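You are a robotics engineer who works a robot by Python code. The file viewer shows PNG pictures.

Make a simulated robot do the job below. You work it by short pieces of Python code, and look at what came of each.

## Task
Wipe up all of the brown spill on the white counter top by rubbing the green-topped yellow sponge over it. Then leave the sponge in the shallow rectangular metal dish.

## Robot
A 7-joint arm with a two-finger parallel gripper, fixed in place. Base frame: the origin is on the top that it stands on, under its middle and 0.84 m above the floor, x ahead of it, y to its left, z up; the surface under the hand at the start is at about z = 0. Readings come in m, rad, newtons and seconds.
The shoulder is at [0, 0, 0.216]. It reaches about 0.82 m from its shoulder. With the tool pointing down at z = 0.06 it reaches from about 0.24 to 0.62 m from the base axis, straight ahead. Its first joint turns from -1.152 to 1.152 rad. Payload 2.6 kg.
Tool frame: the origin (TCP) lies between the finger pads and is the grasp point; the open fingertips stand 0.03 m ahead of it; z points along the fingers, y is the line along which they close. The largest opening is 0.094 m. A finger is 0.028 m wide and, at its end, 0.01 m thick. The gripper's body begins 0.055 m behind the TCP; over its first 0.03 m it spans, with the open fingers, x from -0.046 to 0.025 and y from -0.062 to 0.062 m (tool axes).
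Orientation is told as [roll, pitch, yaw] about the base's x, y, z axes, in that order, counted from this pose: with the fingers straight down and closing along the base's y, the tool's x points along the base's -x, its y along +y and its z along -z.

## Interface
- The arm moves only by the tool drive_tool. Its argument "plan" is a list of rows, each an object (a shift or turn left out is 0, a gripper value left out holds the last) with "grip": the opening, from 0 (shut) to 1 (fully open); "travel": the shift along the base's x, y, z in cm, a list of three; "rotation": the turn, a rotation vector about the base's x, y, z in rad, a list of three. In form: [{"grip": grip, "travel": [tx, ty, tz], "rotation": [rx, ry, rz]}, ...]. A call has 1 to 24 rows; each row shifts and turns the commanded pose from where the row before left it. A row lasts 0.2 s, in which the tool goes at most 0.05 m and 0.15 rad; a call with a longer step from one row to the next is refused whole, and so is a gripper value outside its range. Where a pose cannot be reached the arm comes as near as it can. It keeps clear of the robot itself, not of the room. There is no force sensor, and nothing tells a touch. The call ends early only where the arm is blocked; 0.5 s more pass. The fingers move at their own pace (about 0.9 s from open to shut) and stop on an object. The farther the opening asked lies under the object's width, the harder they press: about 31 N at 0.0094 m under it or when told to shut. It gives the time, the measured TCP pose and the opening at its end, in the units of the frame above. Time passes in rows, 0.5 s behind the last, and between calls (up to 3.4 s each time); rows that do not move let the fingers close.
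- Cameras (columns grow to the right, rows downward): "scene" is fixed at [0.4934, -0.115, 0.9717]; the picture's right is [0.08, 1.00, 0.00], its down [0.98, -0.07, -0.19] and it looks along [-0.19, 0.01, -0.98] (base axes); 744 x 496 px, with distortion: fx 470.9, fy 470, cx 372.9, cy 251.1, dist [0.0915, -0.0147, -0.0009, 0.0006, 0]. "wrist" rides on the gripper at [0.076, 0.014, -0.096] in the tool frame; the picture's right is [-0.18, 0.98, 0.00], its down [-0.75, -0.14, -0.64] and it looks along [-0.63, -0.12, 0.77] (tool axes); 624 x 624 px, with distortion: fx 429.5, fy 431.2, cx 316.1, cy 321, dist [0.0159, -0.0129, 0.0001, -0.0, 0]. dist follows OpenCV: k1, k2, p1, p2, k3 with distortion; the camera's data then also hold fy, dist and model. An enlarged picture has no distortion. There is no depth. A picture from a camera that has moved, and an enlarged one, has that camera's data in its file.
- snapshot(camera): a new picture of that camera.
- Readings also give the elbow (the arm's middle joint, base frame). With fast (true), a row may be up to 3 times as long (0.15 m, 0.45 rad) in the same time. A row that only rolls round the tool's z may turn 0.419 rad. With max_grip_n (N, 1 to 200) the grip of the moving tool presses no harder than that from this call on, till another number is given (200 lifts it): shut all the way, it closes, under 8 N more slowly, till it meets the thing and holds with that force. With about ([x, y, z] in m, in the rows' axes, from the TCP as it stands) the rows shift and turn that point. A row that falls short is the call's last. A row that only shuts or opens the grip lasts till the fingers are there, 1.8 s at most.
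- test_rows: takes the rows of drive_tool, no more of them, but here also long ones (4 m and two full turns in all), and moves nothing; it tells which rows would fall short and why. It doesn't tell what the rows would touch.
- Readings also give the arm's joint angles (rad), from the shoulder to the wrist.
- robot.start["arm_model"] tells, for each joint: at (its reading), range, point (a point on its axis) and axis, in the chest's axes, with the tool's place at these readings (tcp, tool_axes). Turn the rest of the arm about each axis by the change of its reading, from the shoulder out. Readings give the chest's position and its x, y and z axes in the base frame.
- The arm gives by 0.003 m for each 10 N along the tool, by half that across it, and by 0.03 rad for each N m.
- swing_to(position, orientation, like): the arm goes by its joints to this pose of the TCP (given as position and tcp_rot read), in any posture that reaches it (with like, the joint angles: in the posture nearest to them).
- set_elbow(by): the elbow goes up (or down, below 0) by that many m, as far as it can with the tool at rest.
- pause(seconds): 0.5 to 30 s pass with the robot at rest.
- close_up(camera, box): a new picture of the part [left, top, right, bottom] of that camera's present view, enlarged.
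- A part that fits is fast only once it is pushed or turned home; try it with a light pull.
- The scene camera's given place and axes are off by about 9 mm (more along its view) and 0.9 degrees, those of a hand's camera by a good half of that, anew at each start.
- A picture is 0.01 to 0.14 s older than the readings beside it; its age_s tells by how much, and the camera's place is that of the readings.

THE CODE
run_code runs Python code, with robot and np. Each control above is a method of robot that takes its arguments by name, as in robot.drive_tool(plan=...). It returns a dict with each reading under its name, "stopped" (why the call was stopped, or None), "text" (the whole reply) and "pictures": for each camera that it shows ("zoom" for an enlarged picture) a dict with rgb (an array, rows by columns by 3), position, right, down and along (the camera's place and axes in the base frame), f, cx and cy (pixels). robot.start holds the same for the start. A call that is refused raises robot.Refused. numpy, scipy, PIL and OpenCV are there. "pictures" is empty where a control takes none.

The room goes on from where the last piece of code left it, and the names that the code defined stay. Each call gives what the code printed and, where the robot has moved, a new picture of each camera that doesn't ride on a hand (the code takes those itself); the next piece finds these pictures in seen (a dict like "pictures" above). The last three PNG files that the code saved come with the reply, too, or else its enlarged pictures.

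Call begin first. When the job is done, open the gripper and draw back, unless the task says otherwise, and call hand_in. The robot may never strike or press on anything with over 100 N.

Request:
begin()

```text
The code runs in /workdir/runs/start0.
time_s: 0.0
position: [0.3359, -0.3043, 0.222]
tcp_rot: [0.0, 0.0, 0.001]
grip_width: 0.094
joint angles: [0.7, 0.414, -0.049, 1.463, -0.415, 1.503, -1.189]
elbow: [0.1153, -0.099, 0.4897]
chest position: [-0.0003, 0.0004, 0.2161]
chest axes: [[1.0, 0.0, 0.0], [0.0, 1.0, 0.0], [0.0, 0.0, 1.0]]
at 0 s; pictures: scene
```

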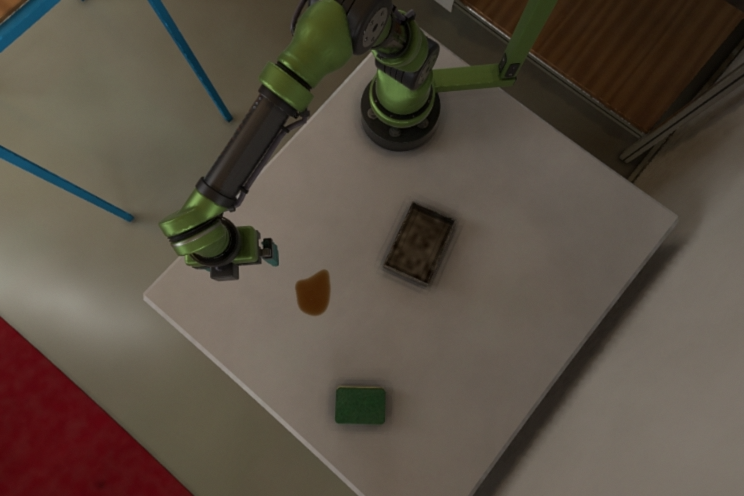

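```python
from PIL import Image
import cv2, json
print(robot.start.keys())
print(robot.start['text'])
print(robot.start['arm_model'])
for k,v in robot.start['pictures'].items():
    print(k,{a:b for a,b in v.items() if a!='rgb'})
r=robot.snapshot(camera='wrist')
print({a:b for a,b in r['pictures']['wrist'].items() if a!='rgb'})
Image.fromarray(r['pictures']['wrist']['rgb']).save('w0.png')
z=robot.close_up(camera='scene',box=[270,180,480,440])
print({a:b for a,b in z['pictures']['zoom'].items() if a!='rgb'}, z['pictures']['zoom']['rgb'].shape)
Image.fromarray(z['pictures']['zoom']['rgb']).save('z0.png')
```

```text
dict_keys(['stopped', 'text', 'time_s', 'position', 'tcp_rot', 'grip_width', 'joint angles', 'elbow', 'chest position', 'chest axes', 'pictures', 'arm_model'])
time_s: 0.0
position: [0.3359, -0.3043, 0.222]
tcp_rot: [0.0, 0.0, 0.001]
grip_width: 0.094
joint angles: [0.7, 0.414, -0.049, 1.463, -0.415, 1.503, -1.189]
elbow: [0.1153, -0.099, 0.4897]
chest position: [-0.0003, 0.0004, 0.2161]
chest axes: [[1.0, 0.0, 0.0], [0.0, 1.0, 0.0], [0.0, 0.0, 1.0]]
{'at': [0.69988, 0.41417, -0.04974, 1.46346, -0.41591, 1.50203, -1.18839], 'range': [[-1.11701, 1.11701], [-1.46608, 2.05949], [-2.56563, 2.56563], [0.03491, 2.56563], [-2.86234, 2.86234], [-2.86234, 2.86234], [-3.00197, 3.00197]], 'point': [[0.0, 0.0, -0.116], [0.0, 0.0, 0.0], [0.0286, -0.0241, 0.0851], [0.114, -0.0978, 0.2726], [0.1896, -0.1677, 0.2692], [0.3364, -0.3049, 0.2056], [0.3364, -0.3049, 0.1406]], 'axis': [[0.0, 0.0, -1.0], [0.6441, 0.7649, 0.0], [0.3078, -0.2592, 0.9155], [0.6781, 0.7347, -0.02], [0.6965, -0.6511, -0.3015], [0.8034, 0.323, -0.5002], [0.0, -0.0001, -1.0]], 'slides': [False, False, False, False, False, False, False], 'tcp': [0.3364, -0.3049, 0.0056], 'tool_axes': [[-1.0, 0.0001, 0.0],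 [0.0001, 1.0, -0.0001], [0.0, -0.0001, -1.0]]}
scene {'position': array([ 0.4934, -0.115 ,  0.9717]), 'right': array([0.0758, 0.9971, 0.    ]), 'down': array([ 0.979 , -0.0744, -0.1898]), 'along': array([-0.1892,  0.0144, -0.9818]), 'f': 470.9, 'cx': 372.9, 'cy': 251.1, 'fy': 470.0, 'dist': array([ 0.0915, -0.0147, -0.0009,  0.0006,  0.    ]), 'model': 'radial', 'age_s': 0.038}
wrist {'position': array([ 0.2608, -0.2896,  0.3168]), 'right': array([1.831e-01, 9.831e-01, 2.000e-04]), 'down': array([ 0.7531, -0.1404,  0.6428]), 'along': array([ 0.6319, -0.1175, -0.766 ]), 'f': 429.5, 'cx': 316.1, 'cy': 321.0, 'fy': 431.2, 'dist': array([ 0.0159, -0.0129,  0.0001, -0.    ,  0.    ]), 'model': 'radial', 'age_s': 0.042}
{'position': array([ 0.2608, -0.2896,  0.3168]), 'right': array([1.831e-01, 9.831e-01, 2.000e-04]), 'down': array([ 0.7531, -0.1404,  0.6428]), 'along': array([ 0.6319, -0.1175, -0.766 ]), 'f': 429.5, 'cx': 316.1, 'cy': 321.0, 'fy': 431.2, 'dist': array([ 0.0159, -0.0129,  0.0001, -0.    ,  0.    ]), 'model': 'radial', 'age_s': 0.042}
{'position': array([ 0.4934, -0.115 ,  0.9717]), 'right': array([0.0758, 0.9971, 0.    ]), 'down': array([ 0.979 , -0.0744, -0.1898]), 'along': array([-0.1892,  0.0144, -0.9818]), 'f': 913.5, 'cx': 368.0, 'cy': 137.8, 'age_s': 0.038} (500, 744, 3)
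at 0 s; pictures: w0.png, z0.png
```

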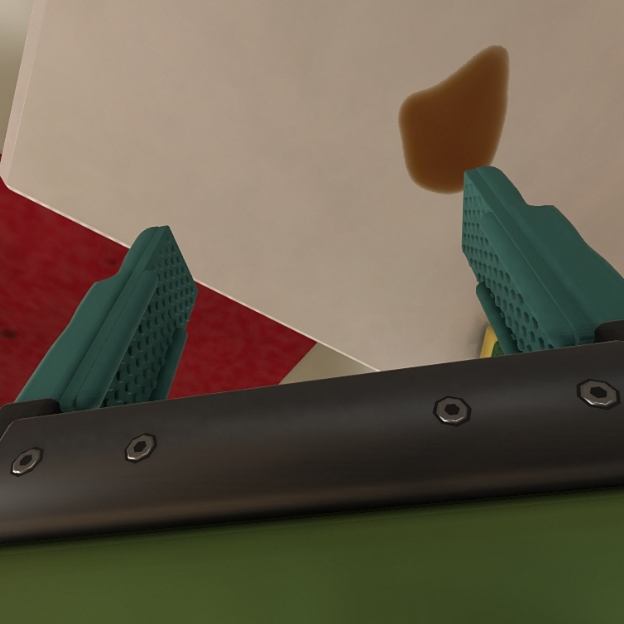

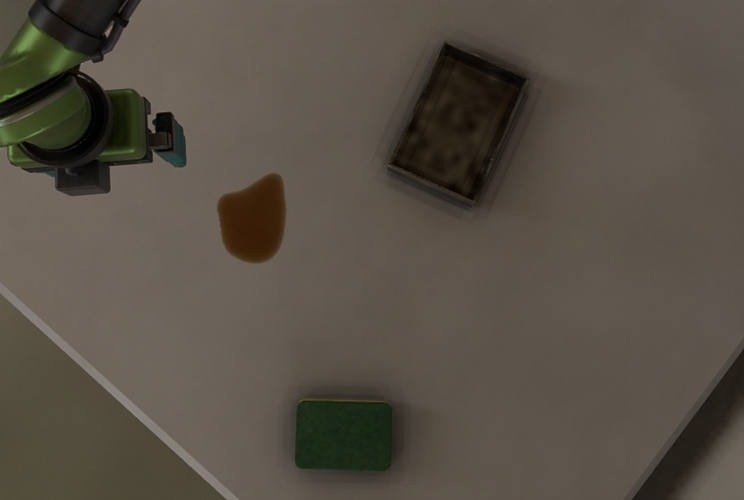

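```python
def ray(p,u,v):
    fx=p['f']; fy=p.get('fy',fx)
    if 'dist' in p:
        K=np.array([[fx,0,p['cx']],[0,fy,p['cy']],[0,0,1]])
        x,y=cv2.undistortPoints(np.array([[[u,v]]],float),K,np.array(p['dist'],float))[0,0]
    else:
        x=(u-p['cx'])/fx;y=(v-p['cy'])/fy
    d=np.array(p['along'])+x*np.array(p['right'])+y*np.array(p['down'])
    return np.array(p['position']),d/np.linalg.norm(d)
def hit(p,u,v,z=0):
    o,d=ray(p,u,v); return o+d*(z-o[2])/d[2]
def proj(p,X):
    X=np.array(X,float)-p['position']
    c=np.array([X@p['right'],X@p['down'],X@p['along']])
    fx=p['f']; fy=p.get('fy',fx)
    K=np.array([[fx,0,p['cx']],[0,fy,p['cy']],[0,0,1]])
    return cv2.projectPoints(c[None],np.zeros(3),np.zeros(3),K,np.array(p.get('dist',np.zeros(5)),float))[0].ravel()
np.set_printoptions(precision=4,suppress=True)
Z=z['pictures']['zoom']; W0=r['pictures']['wrist']
print('sponge'); 
for uv in [(296,401),(392,403),(391,471),(295,469)]: print(hit(Z,*uv,0.03))
print('dish')
for uv in [(444,41),(531,76),(474,207),(387,168)]: print(hit(Z,*uv,0.02))
print('spill')
for uv in [(275,173),(218,200),(255,263),(286,205)]: print(hit(Z,*uv,0.0))
for uv in [(497,45),(402,105),(450,192),(508,80)]: print(hit(W0,*uv,0.0))
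S=robot.start['pictures']['scene']
print('table',hit(S,144,295),hit(S,677,216),hit(W0,8,185))
a=robot.close_up(camera='scene',box=[310,370,410,440]); Image.fromarray(a['pictures']['zoom']['rgb']).save('a.png')
b=robot.close_up(camera='scene',box=[360,190,480,300]); Image.fromarray(b['pictures']['zoom']['rgb']).save('b.png')
c=robot.close_up(camera='scene',box=[265,255,365,330]); Image.fromarray(c['pictures']['zoom']['rgb']).save('c.png')
```

```text
sponge
[ 0.5724 -0.1928  0.03  ]
[ 0.5815 -0.0977  0.03  ]
[ 0.6455 -0.1039  0.03  ]
[ 0.6365 -0.1977  0.03  ]
dish
[ 0.2097 -0.0109  0.02  ]
[0.2558 0.0788 0.02  ]
[0.3919 0.0039 0.02  ]
[ 0.3439 -0.0835  0.02  ]
spill
[ 0.337  -0.2034  0.    ]
[ 0.3615 -0.2658  0.    ]
[ 0.4313 -0.2299  0.    ]
[ 0.3724 -0.1936  0.    ]
[ 0.3225 -0.1861  0.    ]
[ 0.346  -0.2463  0.    ]
[ 0.4143 -0.2135 -0.    ]
[ 0.3438 -0.1774  0.    ]
table [ 0.3617 -0.5699  0.    ] [0.2804 0.5292 0.    ] [ 0.3475 -0.5433  0.    ]
at 0 s; pictures: a.png, b.png, c.png
```

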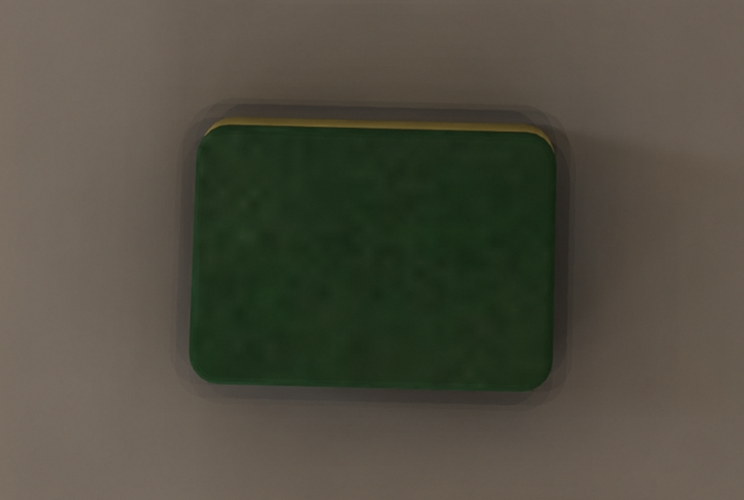

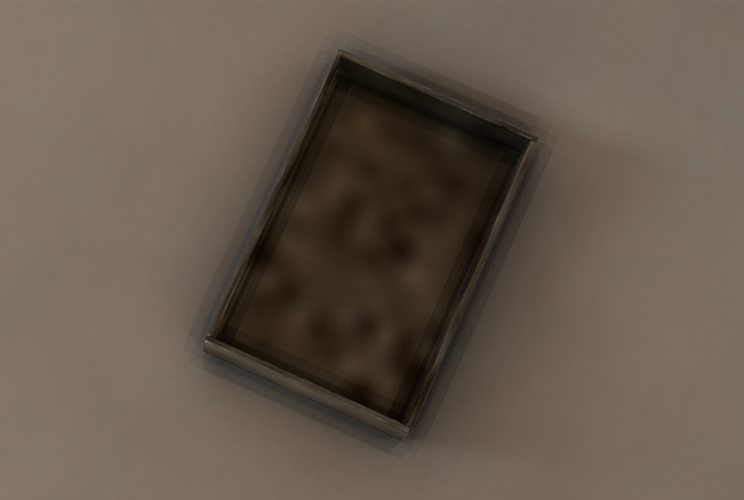

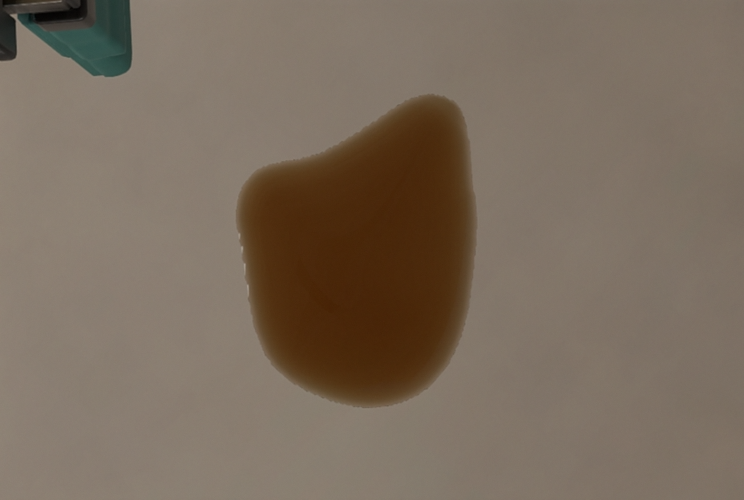

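```python
from scipy.spatial.transform import Rotation as Rot
st={'pos':np.array(robot.start['position']),'R':Rot.from_euler('xyz',robot.start['tcp_rot'])}
def upd(res):
    st['pos']=np.array(res['position']); st['R']=Rot.from_euler('xyz',res['tcp_rot']); st['last']=res
    print('t',res['time_s'],'pos',res['position'],'rot',res['tcp_rot'],'w',res['grip_width'],'stop',res['stopped'],'q',res['joint angles'])
def rows_to(pos,rpy=None,step=0.04,rstep=0.13,grip=None,frm=None):
    p0,R0=frm if frm else (st['pos'],st['R'])
    d=np.array(pos,float)-p0
    rv=np.zeros(3) if rpy is None else (Rot.from_euler('xyz',rpy)*R0.inv()).as_rotvec()
    n=int(max(1,np.ceil(np.linalg.norm(d)/step),np.ceil(np.linalg.norm(rv)/rstep)))
    rows=[{'travel':(d/n*100).tolist(),'rotation':(rv/n).tolist()} for i in range(n)]
    if grip is not None: rows[0]['grip']=grip
    return rows
def go(pos,rpy=None,step=0.04,rstep=0.13,grip=None,**kw):
    rows=rows_to(pos,rpy,step,rstep,grip)
    for i in range(0,len(rows),24):
        res=robot.drive_tool(plan=rows[i:i+24],**kw); upd(res)
        if res['stopped']: print(res['text']); break
    return res
views={}
def wshot(name):
    p=robot.snapshot(camera='wrist')['pictures']['wrist']; views[name]=p
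    Image.fromarray(p['rgb']).save(name+'.png'); return p
views['w0']=W0
res=go([0.40,-0.20,0.20],[0,0,0]); print(res['text']); print(res['pictures'].keys()); wshot('w1')
res=go([0.36,-0.02,0.20],[0,0,0]); wshot('w2')
res=go([0.57,-0.14,0.17],[0,0,0]); wshot('w3')
```

```text
t 1.3 pos [0.3992, -0.1987, 0.2002] rot [-0.002, 0.001, 0.001] w 0.094 stop None q [0.471, 0.41, 0.012, 1.543, -0.408, 1.408, -0.86]
time_s: 1.3
position: [0.3992, -0.1987, 0.2002]
tcp_rot: [-0.002, 0.001, 0.001]
grip_width: 0.094
joint angles: [0.471, 0.41, 0.012, 1.543, -0.408, 1.408, -0.86]
elbow: [0.1342, -0.0697, 0.4899]
joints allow a turn about the tool's z of: [5.585, -2.269]
chest position: [-0.0003, 0.0004, 0.2161]
chest axes: [[1.0, 0.0, 0.0], [0.0, 1.0, 0.0], [0.0, 0.0, 1.0]]
dict_keys([])
t 2.8 pos [0.3617, -0.0213, 0.1998] rot [-0.005, 0.0, 0.001] w 0.094 stop None q [0.183, 0.15, 0.138, 1.904, -0.384, 1.281, -0.391]
t 4.8 pos [0.5694, -0.1429, 0.1697] rot [0.012, -0.001, 0.0] w 0.094 stop None q [0.258, 1.0, 0.037, 0.628, -0.599, 1.833, -0.813]
at 5 s; pictures: scene, w1.png, w2.png, w3.png
```

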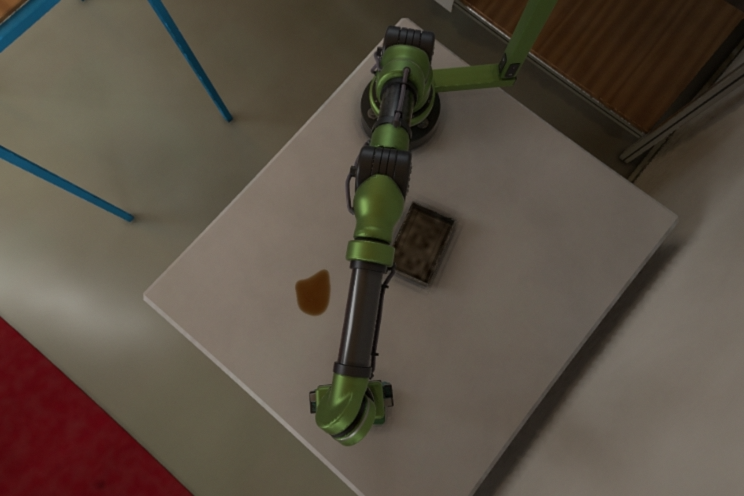

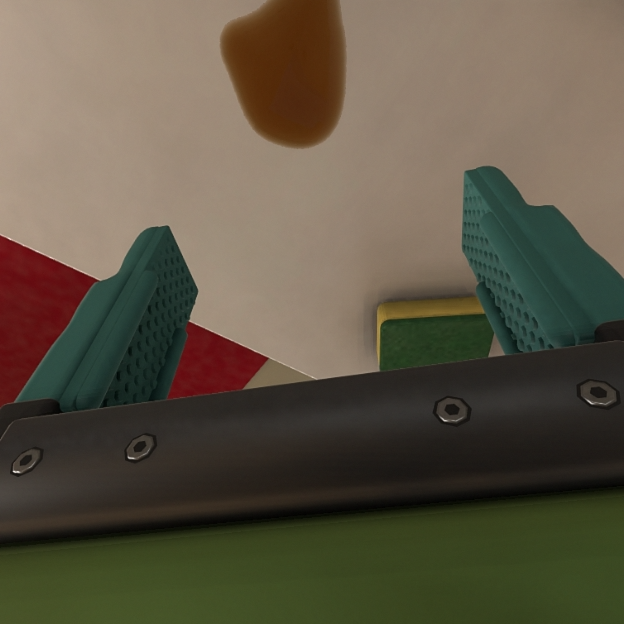

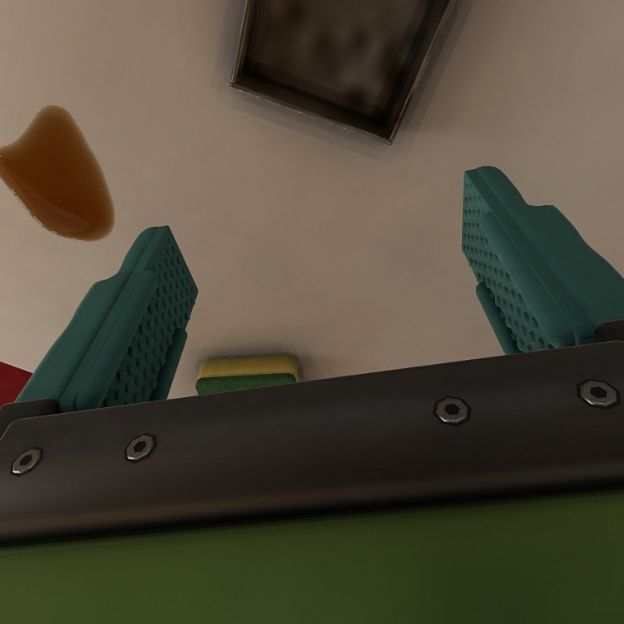

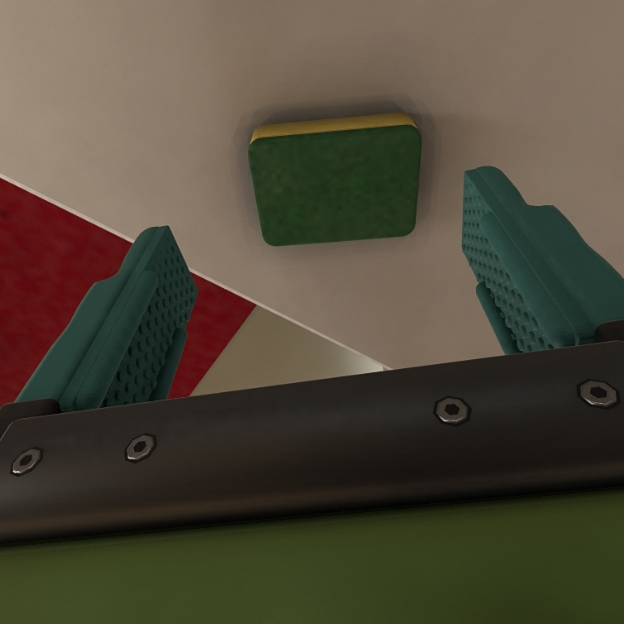

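```python
poses={'w0':(robot.start['position'],robot.start['tcp_rot']),'w1':([0.3992,-0.1987,0.2002],[-0.002,0.001,0.001]),'w2':([0.3617,-0.0213,0.1998],[-0.005,0,0.001]),'w3':([0.5694,-0.1429,0.1697],[0.012,-0.001,0])}
def wshot(name):
    rr=robot.snapshot(camera='wrist'); p=rr['pictures']['wrist']; views[name]=p
    poses[name]=(rr.get('position',st['pos']),rr.get('tcp_rot',st['R'].as_euler('xyz')))
    Image.fromarray(p['rgb']).save(name+'.png'); return p
Y=np.radians(-95)
res=go([0.585,-0.135,0.15],[0,0,Y]); wshot('w4')
res=go([0.37,-0.21,0.16],[0,0,Y]); wshot('w5')
res=go([0.29,0.0,0.18],[0,0,Y]); wshot('w6')
```

```text
t 7.9 pos [0.5858, -0.1327, 0.1493] rot [-0.007, 0.003, -1.664] w 0.094 stop None q [0.175, 1.126, -0.216, 0.461, -0.417, 1.908, 0.78]
t 9.6 pos [0.3689, -0.2102, 0.1602] rot [0.005, -0.006, -1.66] w 0.094 stop None q [0.347, 0.387, -0.215, 1.719, -0.244, 1.218, 0.733]
t 11.3 pos [0.2898, -0.0012, 0.1794] rot [-0.004, 0.0, -1.653] w 0.094 stop None q [-0.024, -0.037, -0.024, 2.187, -0.321, 1.168, 1.333]
at 11 s; pictures: scene, w4.png, w5.png, w6.png
```

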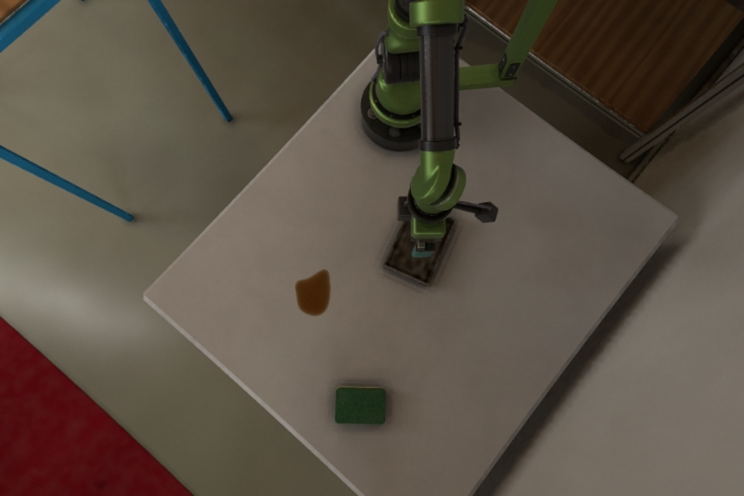

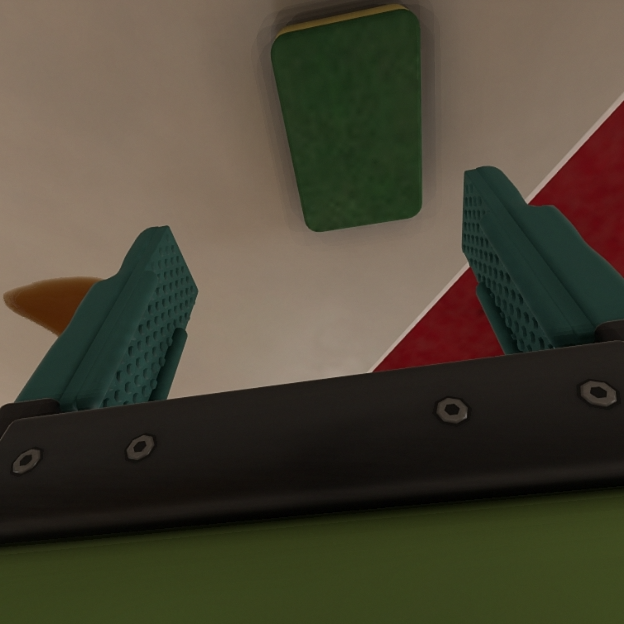

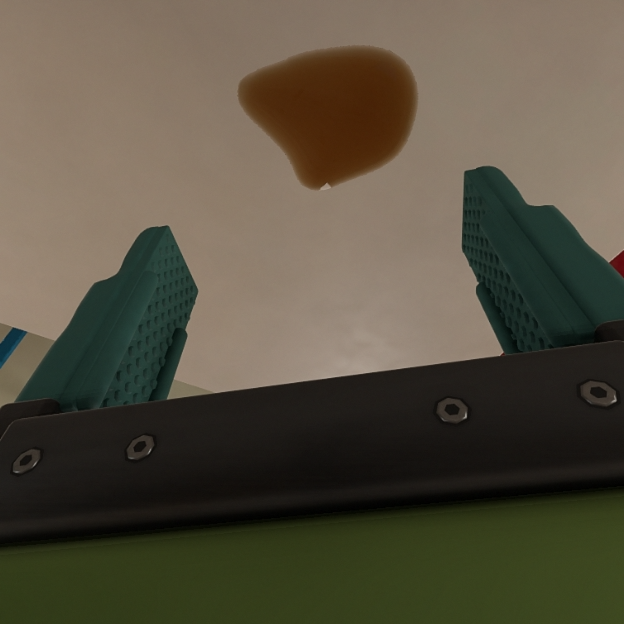

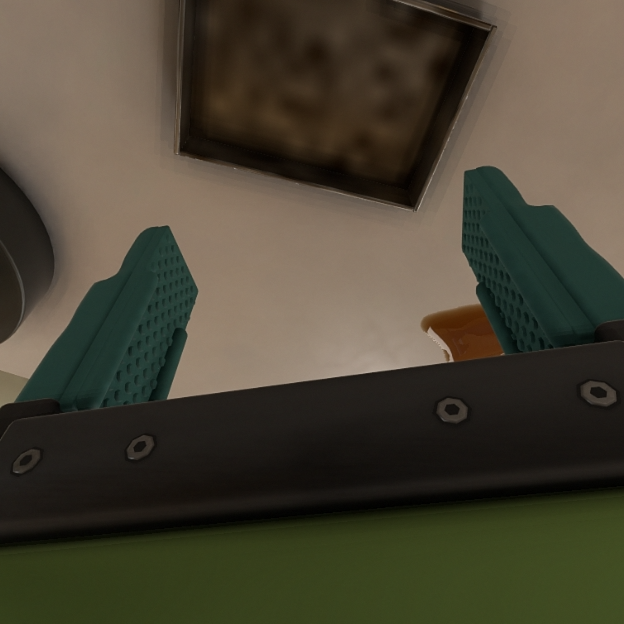

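```python
res=go([0.29,0.06,0.19],[0,0,Y]); wshot('w7')
res=go([0.25,0.02,0.20],[0,0,np.radians(-29)]); wshot('w8')
```

```text
t 12.3 pos [0.2906, 0.0612, 0.1906] rot [-0.004, 0.0, -1.662] w 0.094 stop None q [-0.12, -0.033, 0.084, 2.143, -0.33, 1.216, 1.527]
t 14.4 pos [0.2488, 0.0201, 0.198] rot [0.006, 0.0, -0.501] w 0.094 stop None q [-0.14, -0.202, -0.059, 2.279, -0.353, 1.25, 0.241]
at 14 s; pictures: scene, w7.png, w8.png
```

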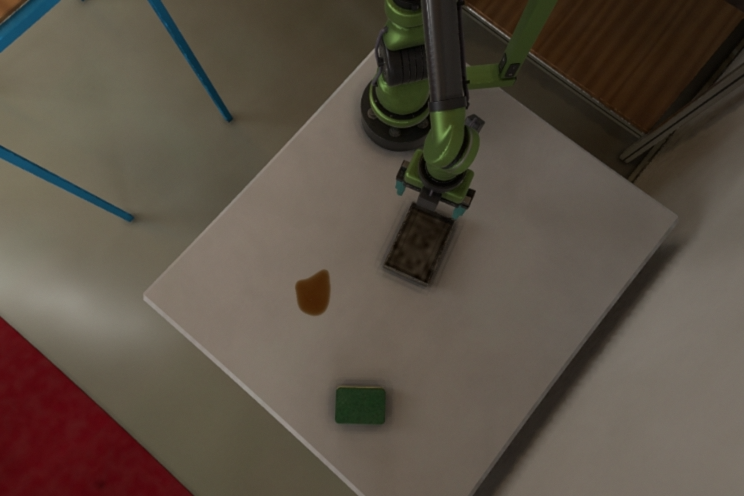

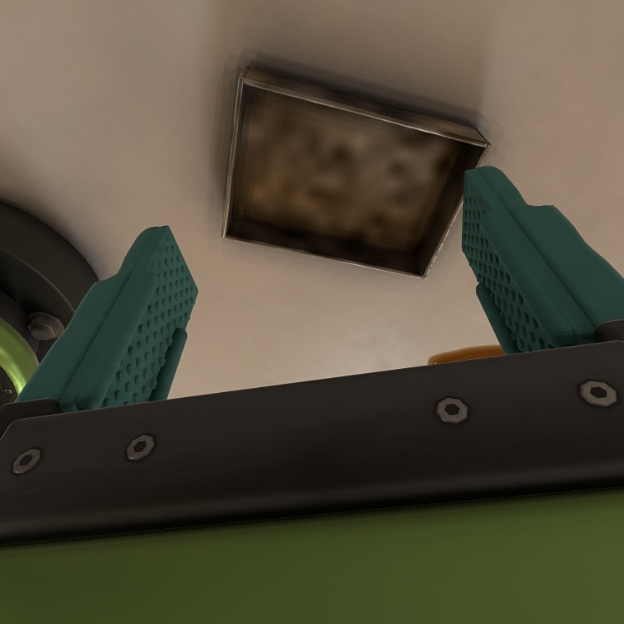

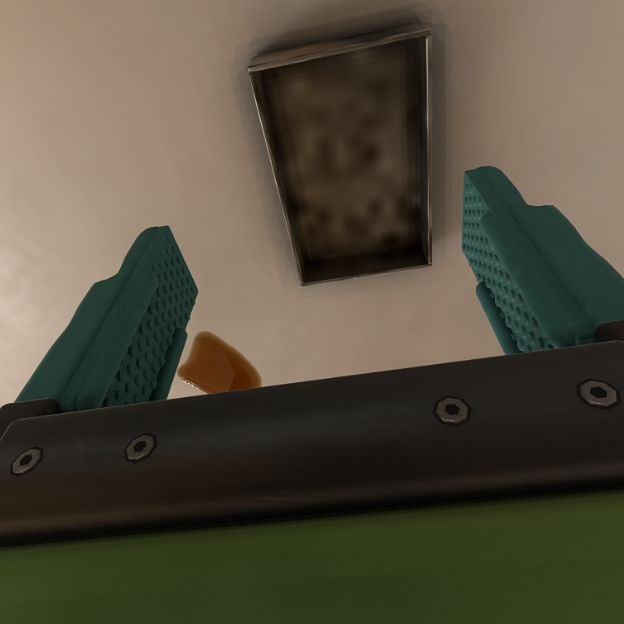

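```python
from scipy.optimize import least_squares
views['za']=a['pictures']['zoom'];views['zb']=b['pictures']['zoom'];views['zc']=c['pictures']['zoom']
obs=[('w8','A',249,68),('w8','B',431,30),('w8','C',432,265),('w8','D',301,286),
('w7','B',239,79),('w7','C',489,146),('w7','D',425,278),('w7','A',222,236),
('w6','C',496,27),('w6','D',415,211),('w6','A',175,153),('w2','D',230,85),('w2','C',391,143),
('zb','A',339,50),('zb','B',538,138),('zb','C',409,428),('zb','D',206,337),
('w3','s1',247,140),('w3','s2',423,123),('w3','s3',415,236),('w3','s4',264,247),
('w4','s2',268,36),('w4','s3',420,5),('w4','s4',423,217),('w4','s1',305,234),
('za','s1',198,125),('za','s2',557,132),('za','s3',552,392),('za','s4',188,383),('w1','s1',380,320)]
def corr(p,x,wrist=True):
    q=dict(p); M=np.array([p['right'],p['down'],p['along']]).T
    M2=M@Rot.from_rotvec(x[3:6]).as_matrix()
    q['position']=p['position']+M@x[:3]; q['right'],q['down'],q['along']=M2.T
    return q
def spillmask(rgb):
    f=cv2.GaussianBlur(rgb.astype(np.float32),(0,0),0.8)
    ratio=f[...,2]/(f[...,0]+1)
    return (ratio<0.6)&(f[...,0]>f[...,1]*1.15)&(f[...,1]>f[...,2]*1.2)
def contour(name,seed):
    m=spillmask(views[name]['rgb']).astype(np.uint8)
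    cs,_=cv2.findContours(m,cv2.RETR_EXTERNAL,cv2.CHAIN_APPROX_NONE)
    cc=[k for k in cs if cv2.pointPolygonTest(k,seed,False)>0][0][:,0].astype(float)
    return cc[::max(1,len(cc)//60)]
cont={'w0':contour('w0',(450,120)),'w5':contour('w5',(330,110)),'zc':contour('zc',(360,280)),'w2':contour('w2',(55,170))}
def polyc(P):
    m=cv2.moments((P[:,:2]*1000).astype(np.float32)); return np.array([m['m10']/m['m00'],m['m01']/m['m00']])/1000,np.sqrt(abs(m['m00']))/1000
names=['A','B','C','D','s1','s2','s3','s4']
X0=np.array([[0.2,0,0.03],[0.245,0.09,0.03],[0.38,0.01,0.03],[0.33,-0.07,0.03],[0.56,-0.18,0.03],[0.57,-0.085,0.03],[0.63,-0.09,0.03],[0.62,-0.185,0.03]])
def cam(n,x): return corr(views[n],x[:6] if n[0]=='w' else x[6:12])
def resid(x):
    X=x[12:36].reshape(8,3); out=[]
    for n,k,u,v in obs:
        s=1.5 if n[0]=='w' else 3
        if k[0]=='s': s*=1.5
        out+=list((proj(cam(n,x),X[names.index(k)])-[u,v])/s)
    for n,cc in cont.items():
        p=cam(n,x); P=np.array([hit(p,u,v,x[39]) for u,v in cc]); ce,sz=polyc(P)
        out+=list((ce-x[36:38])/0.0012)+[(sz-x[38])/0.001]
    out+=list(x[:3]/0.003)+list(x[3:6]/0.006)+list(x[6:9]/0.007)+list(x[9:12]/0.011)
    out+=list((X[:4,2]-X[:4,2].mean())/0.0005)+list((X[4:,2]-X[4:,2].mean())/0.0005)+[x[39]/0.002]
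    return np.array(out)
sol=least_squares(resid,np.r_[np.zeros(12),X0.ravel(),0.37,-0.21,0.07,0],x_scale=0.01)
x=sol.x;CAL=x[:12].copy();X=x[12:36].reshape(8,3)
print(x[:6],x[6:12]);print(X);print(x[36:]);print(sol.cost,np.round(sol.fun,1))
sd=np.sqrt(np.diag(np.linalg.inv(sol.jac.T@sol.jac)));print(sd)
for i in (0,4):
    Q=X[i:i+4];print('centre',Q.mean(0),[(round(np.linalg.norm(Q[(j+1)%4]-Q[j]),4),round(np.degrees(np.arctan2(*(Q[(j+1)%4]-Q[j])[1::-1])),1)) for j in range(4)])
```

```text
[-0.0009  0.0066  0.0009 -0.009   0.0013  0.0055] [ 0.0048 -0.0023 -0.0008  0.0034  0.0136  0.0094]
[[ 0.2093  0.0093  0.0312]
 [ 0.2574  0.0935  0.0313]
 [ 0.3847  0.0219  0.0312]
 [ 0.3366 -0.0635  0.0311]
 [ 0.5666 -0.1765  0.0303]
 [ 0.5776 -0.0826  0.0303]
 [ 0.6422 -0.09    0.0304]
 [ 0.6316 -0.1843  0.0304]]
[ 0.3796 -0.211   0.0717 -0.0015]
17.57650210614565 [ 0.2 -0.7 -0.1 -0.3  0.2  0.1  0.5 -0.4  0.6 -0.4  0.2 -1.5 -1.   0.4
 -0.2 -0.1 -0.4  1.4  0.6  1.3  0.7  0.8  0.5  0.3  0.1  0.4  0.6  0.2
 -0.9 -0.4  0.4 -0.2  0.7  0.  -0.9 -0.3 -0.2  0.7 -0.6 -0.5 -0.3 -0.2
 -1.  -0.1  0.1 -0.4 -0.2 -0.6  0.2 -0.6  0.1 -0.5 -0.1  0.4 -0.2  0.1
 -0.3  0.2  0.6  1.4 -0.3 -0.5 -1.  -0.1 -0.2  0.9  0.   0.1  0.3  0.4
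  0.6 -0.1 -0.3  2.2  0.3 -1.5  0.2  0.9  0.7 -0.3 -0.1  0.3  1.2  0.9
  0.   0.2  0.1 -0.3 -0.1 -0.1  0.1  0.1 -0.7]
[0.0009 0.0012 0.0015 0.0032 0.0034 0.0033 0.0055 0.0057 0.0027 0.0058
 0.0057 0.003  0.0007 0.0006 0.0022 0.0006 0.0006 0.0022 0.0005 0.0005
 0.0022 0.0006 0.0007 0.0022 0.0007 0.0008 0.0024 0.0007 0.0007 0.0025
 0.0008 0.0007 0.0025 0.0009 0.001  0.0025 0.0007 0.0009 0.0007 0.0016]
centre [0.297  0.0153 0.0312] [(np.float64(0.0969), np.float64(60.2)), (np.float64(0.1461), np.float64(-29.3)), (np.float64(0.0981), np.float64(-119.4)), (np.float64(0.1467), np.float64(150.2))]
centre [ 0.6045 -0.1334  0.0303] [(np.float64(0.0945), np.float64(83.3)), (np.float64(0.065), np.float64(-6.5)), (np.float64(0.0949), np.float64(-96.4)), (np.float64(0.0655), np.float64(173.1))]
at 14 s; pictures: none, as the robot has not moved
```

```python
def toolM(rpy): return Rot.from_euler('xyz',rpy).as_matrix()@np.diag([-1,1,-1.])
p=cam('w8',CAL); pos,rpy=poses['w8']; M=toolM(rpy)
im=cv2.resize(views['w8']['rgb'],None,fx=2,fy=2)
for sx in (-1,1):
  for sy in (-1,1):
    for t in (0.047,0.057):
        uv=proj(p,np.array(pos)+M@[sx*0.014,sy*t,0.03]); cv2.circle(im,tuple(int(k) for k in uv*2),3,(255,0,0),-1)
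        uv=proj(views['w8'],np.array(pos)+M@[sx*0.014,sy*t,0.03]); cv2.circle(im,tuple(int(k) for k in uv*2),3,(0,0,255),-1)
Image.fromarray(im[200:850]).save('t.png')
Y=np.radians(-96.6); SP=np.array([0.6045,-0.1334])
rows=rows_to([*SP,0.11],[0,0,Y],step=1,rstep=3)+[{'travel':[0,0,-3]},{'travel':[0,0,-4]}]
print(robot.test_rows(plan=rows)['text'])
```

```text
would fall short: row 1 (row 1: the arm is stretched; short by 0.006 m and 0.017 rad; another posture of the arm reaches the last pose)
at 14 s; pictures: scene, t.png
```

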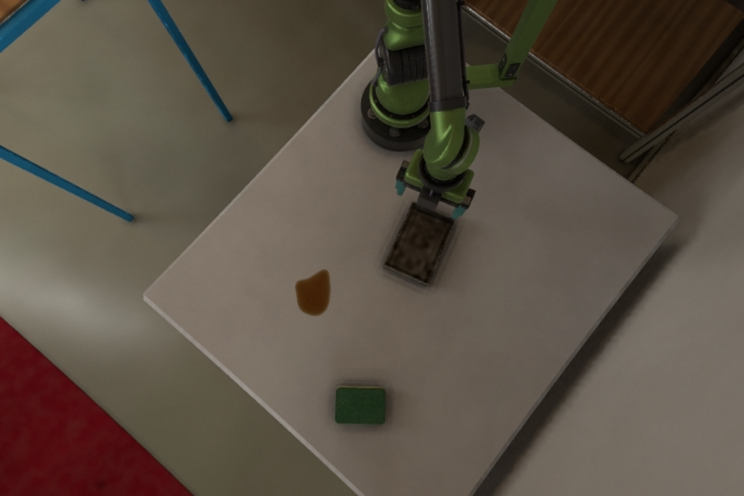

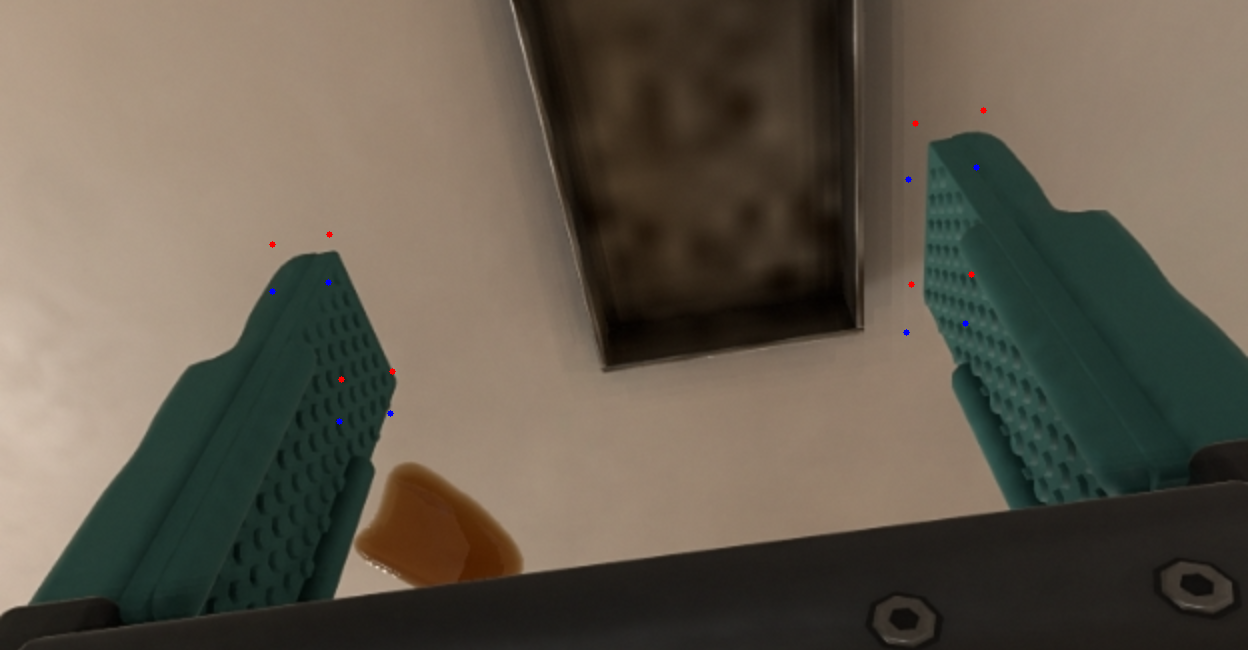

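```python
res=go([0.575,-0.128,0.12],[0,0,Y])
rows=rows_to([*SP,0.078],[0,0,Y],step=0.02)
print(robot.test_rows(plan=rows+[{'travel':[0,0,-3.5]}])['text'])
```

```text
t 16.8 pos [0.5756, -0.1293, 0.1227] rot [-0.006, 0.002, -1.689] w 0.094 stop None q [0.117, 1.052, -0.3, 0.705, -0.253, 1.7, 0.859]
every row is in reach
at 17 s; pictures: scene
```

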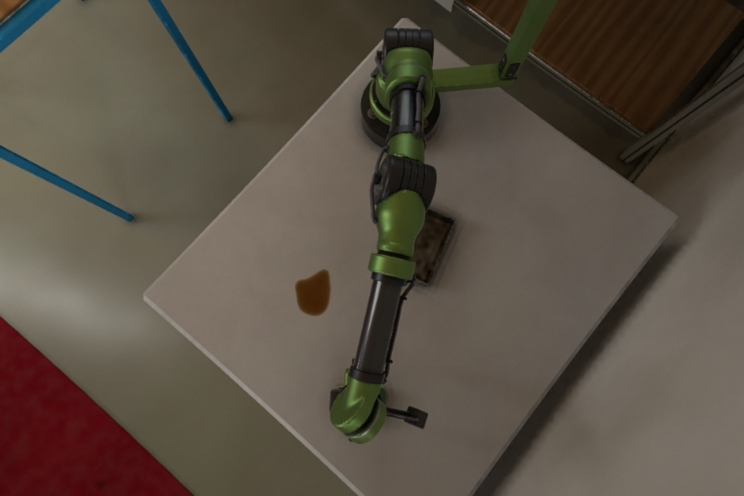

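```python
ms=[([0.3359,-0.3043,0.222],[0,0,0.001]),([0.3992,-0.1987,0.2002],[-0.002,0.001,0.001]),([0.3617,-0.0213,0.1998],[-0.005,0,0.001]),([0.5694,-0.1429,0.1697],[0.012,-0.001,0]),([0.5858,-0.1327,0.1493],[-0.007,0.003,-1.664]),([0.3689,-0.2102,0.1602],[0.005,-0.006,-1.66]),([0.2898,-0.0012,0.1794],[-0.004,0,-1.653]),([0.2906,0.0612,0.1906],[-0.004,0,-1.662]),([0.2488,0.0201,0.198],[0.006,0,-0.501])]
ts=[([.4,-.2,.2],0),([.36,-.02,.2],0),([.57,-.14,.17],0),([.585,-.135,.15],-95),([.37,-.21,.16],-95),([.29,0,.18],-95),([.29,.06,.19],-95),([.25,.02,.2],-29),([.575,-.128,.12],-96.6)]
cp=np.array([0.3364,-0.3049,0.2216]);cR=Rot.identity()
for (mp,mr),(tp,ty) in zip(ms,ts):
    cp=cp+np.array(tp)-mp; cR=Rot.from_euler('z',ty,degrees=True)*Rot.from_euler('xyz',mr).inv()*cR
print(cp,cR.as_euler('xyz'))
cmd={'p':cp,'R':cR}
def drive(rows,**kw):
    for i in range(0,len(rows),24):
        ch=rows[i:i+24]
        res=robot.drive_tool(plan=ch,**kw); upd(res)
        if res['stopped']:
            print(res['text']); cmd['p']=st['pos'].copy(); cmd['R']=st['R']; return res
        for w in ch:
            cmd['p']=cmd['p']+np.array(w.get('travel',[0,0,0]))/100
            cmd['R']=Rot.from_rotvec(w.get('rotation',[0,0,0]))*cmd['R']
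    print('   cmd',cmd['p'],cmd['R'].as_euler('xyz'))
    return res
def go(pos,rpy=None,step=0.04,rstep=0.13,grip=None,**kw):
    return drive(rows_to(pos,rpy,step,rstep,grip,frm=(cmd['p'],cmd['R'])),**kw)
res=go([*SP,0.078],[0,0,Y],step=0.015); p=wshot('w9')
q=cam('w9',CAL); im=p['rgb'].copy()
for P in X[4:]:
    cv2.circle(im,tuple(int(k) for k in proj(q,P)),3,(255,0,0),-1)
Image.fromarray(im).save('w9.png')
```

```text
[ 0.5763 -0.1279  0.1224] [-0.001   0.003  -1.6874]
t 17.9 pos [0.6042, -0.1344, 0.0768] rot [-0.005, 0.0, -1.686] w 0.094 stop None q [0.182, 1.358, -0.314, 0.239, -0.3, 1.897, 0.824]
   cmd [ 0.6045 -0.1334  0.078 ] [ 0.     0.    -1.686]
at 18 s; pictures: scene, w9.png
```

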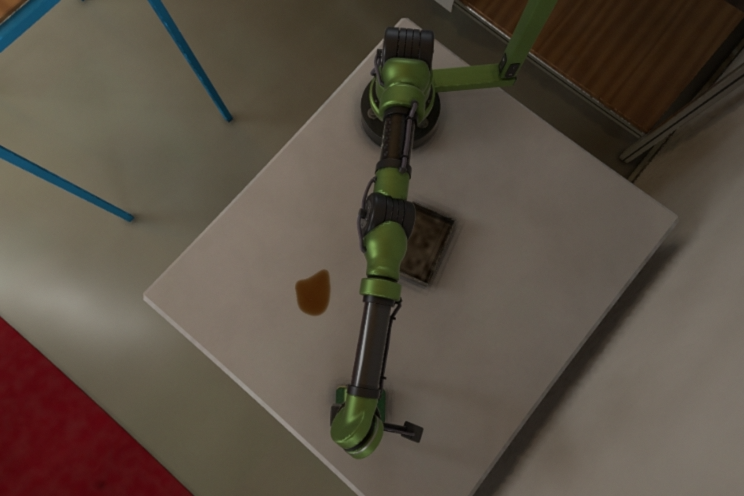

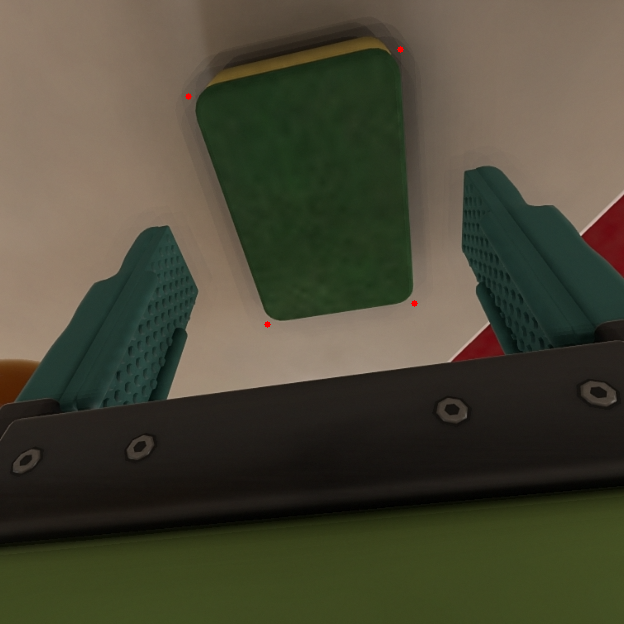

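```python
res=go([*SP,0.042],[0,0,Y],step=0.012); wshot('w10')
res=drive([{'grip':0.0},{},{},{},{}],max_grip_n=22); wshot('w11')
```

```text
t 19.1 pos [0.6051, -0.1338, 0.0429] rot [-0.002, 0.002, -1.687] w 0.094 stop None q [0.171, 1.361, -0.279, 0.346, -0.262, 1.747, 0.883]
   cmd [ 0.6045 -0.1334  0.042 ] [ 0.     0.    -1.686]
t 23.1 pos [0.6034, -0.1353, 0.0433] rot [0.004, 0.0, -1.685] w 0.0276 stop None q [0.168, 1.34, -0.276, 0.384, -0.253, 1.716, 0.892]
   cmd [ 0.6045 -0.1334  0.042 ] [ 0.     0.    -1.686]
at 23 s; pictures: scene, w10.png, w11.png
```

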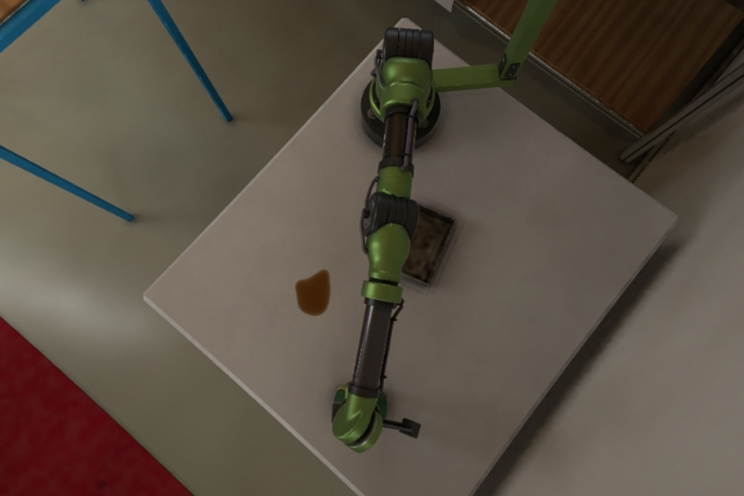

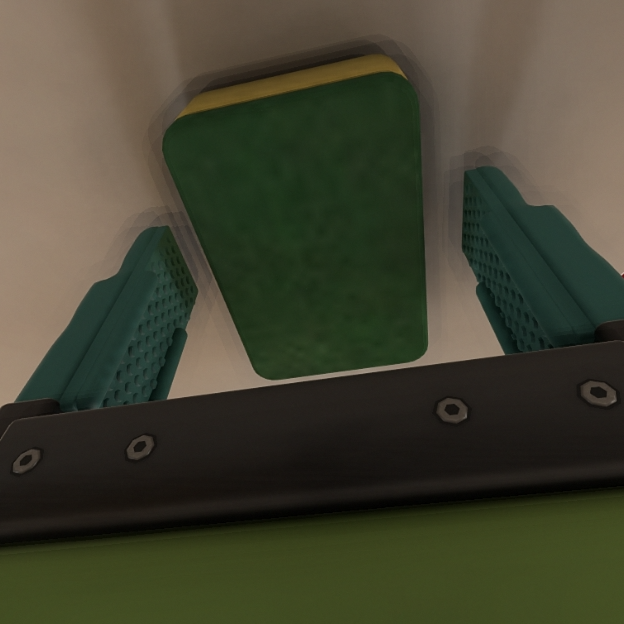

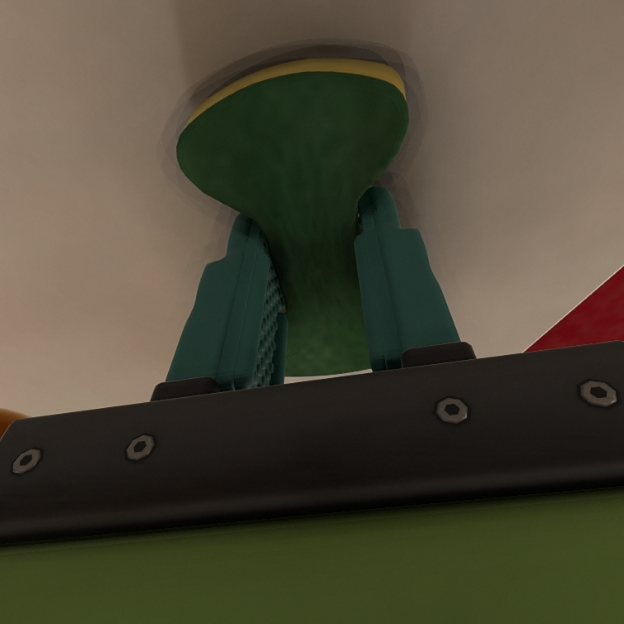

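```python
res=drive([{'grip':0.48},{},{}]); wshot('w12')
```

```text
t 24.1 pos [0.6051, -0.1348, 0.0424] rot [-0.004, 0.001, -1.686] w 0.0473 stop None q [0.171, 1.363, -0.281, 0.34, -0.262, 1.747, 0.883]
   cmd [ 0.6045 -0.1334  0.042 ] [ 0.     0.    -1.686]
at 24 s; pictures: scene, w12.png
```

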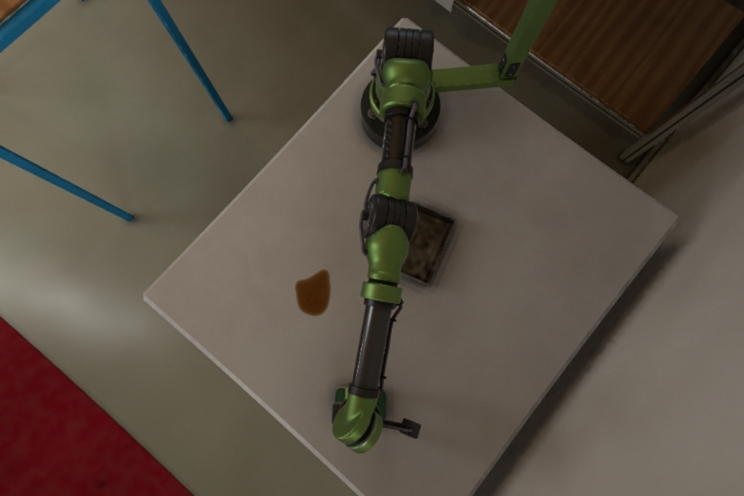

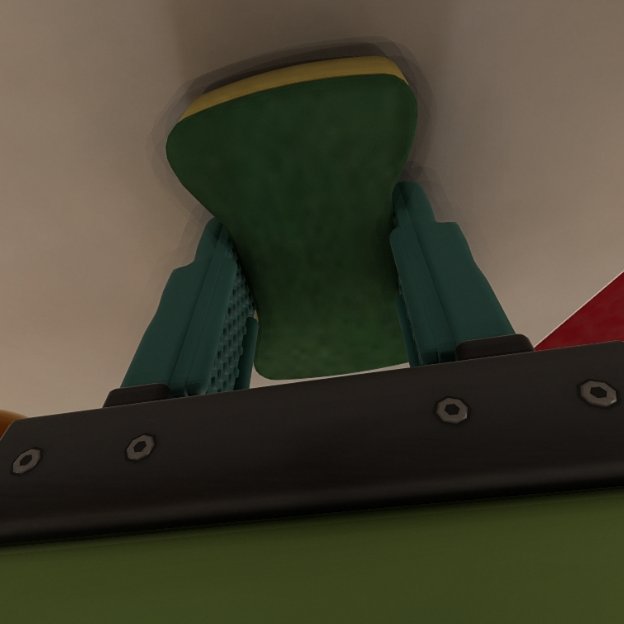

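```python
res=go([0.595,-0.133,0.075],[0,0,Y],step=0.012)
res=go([0.48,-0.20,0.09],[0,0,Y],step=0.03); wshot('w13')
for n in cont:
    P=np.array([hit(cam(n,CAL),u,v,0) for u,v in cont[n]]); print(n,P.min(0),P.max(0))
SPILL=np.array([hit(cam('w5',CAL),u,v,0) for u,v in cont['w5']])
print(SPILL[::5,:2])
```

```text
t 25.2 pos [0.5949, -0.135, 0.0738] rot [-0.004, 0.001, -1.686] w 0.0469 stop None q [0.15, 1.218, -0.278, 0.532, -0.251, 1.693, 0.88]
   cmd [ 0.595 -0.133  0.075] [ 0.     0.    -1.686]
t 26.5 pos [0.4803, -0.202, 0.0907] rot [-0.002, 0.002, -1.686] w 0.0469 stop None q [0.232, 0.791, -0.271, 1.309, -0.131, 1.26, 0.805]
   cmd [ 0.48 -0.2   0.09] [ 0.     0.    -1.686]
w0 [ 0.3323 -0.2497 -0.    ] [ 0.4263 -0.1773  0.    ]
w5 [ 0.3319 -0.2488  0.    ] [ 0.4256 -0.1767  0.    ]
zc [ 0.3321 -0.2488 -0.    ] [ 0.4258 -0.1766  0.    ]
w2 [ 0.3317 -0.2481 -0.    ] [ 0.4254 -0.1757  0.    ]
[[ 0.3948 -0.1803]
 [ 0.3769 -0.1774]
 [ 0.3577 -0.1775]
 [ 0.3374 -0.179 ]
 [ 0.3335 -0.1959]
 [ 0.345  -0.2174]
 [ 0.35   -0.2408]
 [ 0.3705 -0.2488]
 [ 0.3933 -0.2462]
 [ 0.4149 -0.237 ]
 [ 0.4241 -0.2199]
 [ 0.4248 -0.2021]
 [ 0.4109 -0.1863]]
at 27 s; pictures: scene, w13.png
```

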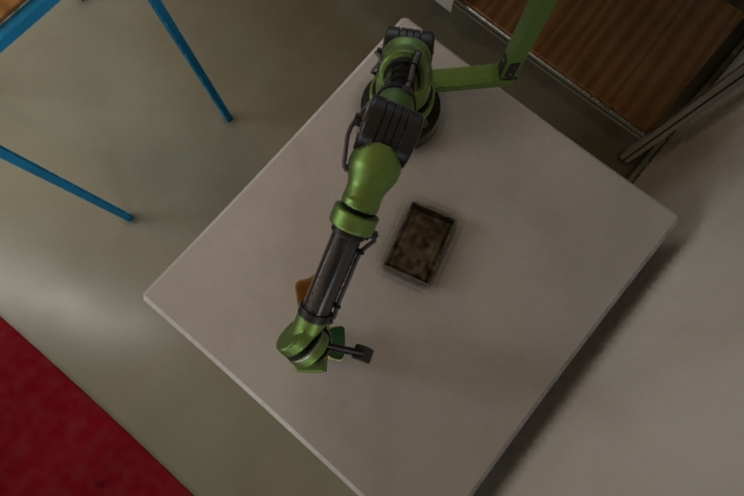

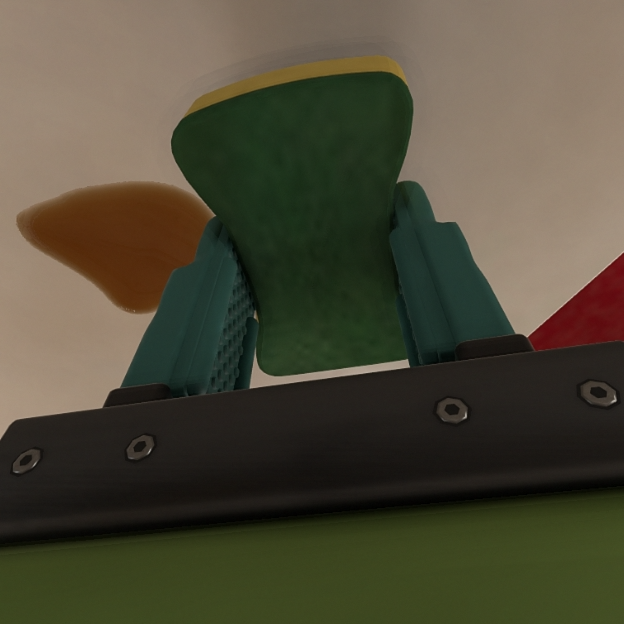

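```python
YW=np.radians(-90)
res=go([0.465,-0.213,0.055],[0,0,YW],step=0.02)
res=go([0.465,-0.213,0.0385],[0,0,YW],step=0.005); wshot('w14')
res=go([0.385,-0.213,0.0385],[0,0,YW],step=0.007); wshot('w15')
res=go([0.31,-0.213,0.0385],[0,0,YW],step=0.007); wshot('w16')
```

```text
t 27.5 pos [0.4651, -0.2131, 0.0546] rot [0.0, 0.001, -1.57] w 0.0469 stop None q [0.283, 0.819, -0.234, 1.381, -0.099, 1.133, 0.7]
   cmd [ 0.465 -0.213  0.055] [ 0.      0.     -1.5708]
t 28.6 pos [0.4654, -0.215, 0.0403] rot [0.002, 0.001, -1.572] w 0.0474 stop None q [0.284, 0.843, -0.23, 1.382, -0.084, 1.1, 0.709]
   cmd [ 0.465  -0.213   0.0385] [ 0.      0.     -1.5708]
t 31.3 pos [0.3862, -0.2131, 0.0388] rot [0.006, 0.001, -1.571] w 0.0473 stop None q [0.326, 0.656, -0.236, 1.745, -0.019, 0.883, 0.67]
   cmd [ 0.385  -0.213   0.0385] [ 0.      0.     -1.5708]
t 33.9 pos [0.3113, -0.2151, 0.0389] rot [0.006, 0.001, -1.57] w 0.0473 stop None q [0.419, 0.51, -0.218, 2.014, -0.005, 0.731, 0.621]
   cmd [ 0.31   -0.213   0.0385] [ 0.      0.     -1.5708]
at 34 s; pictures: scene, w14.png, w15.png, w16.png
```

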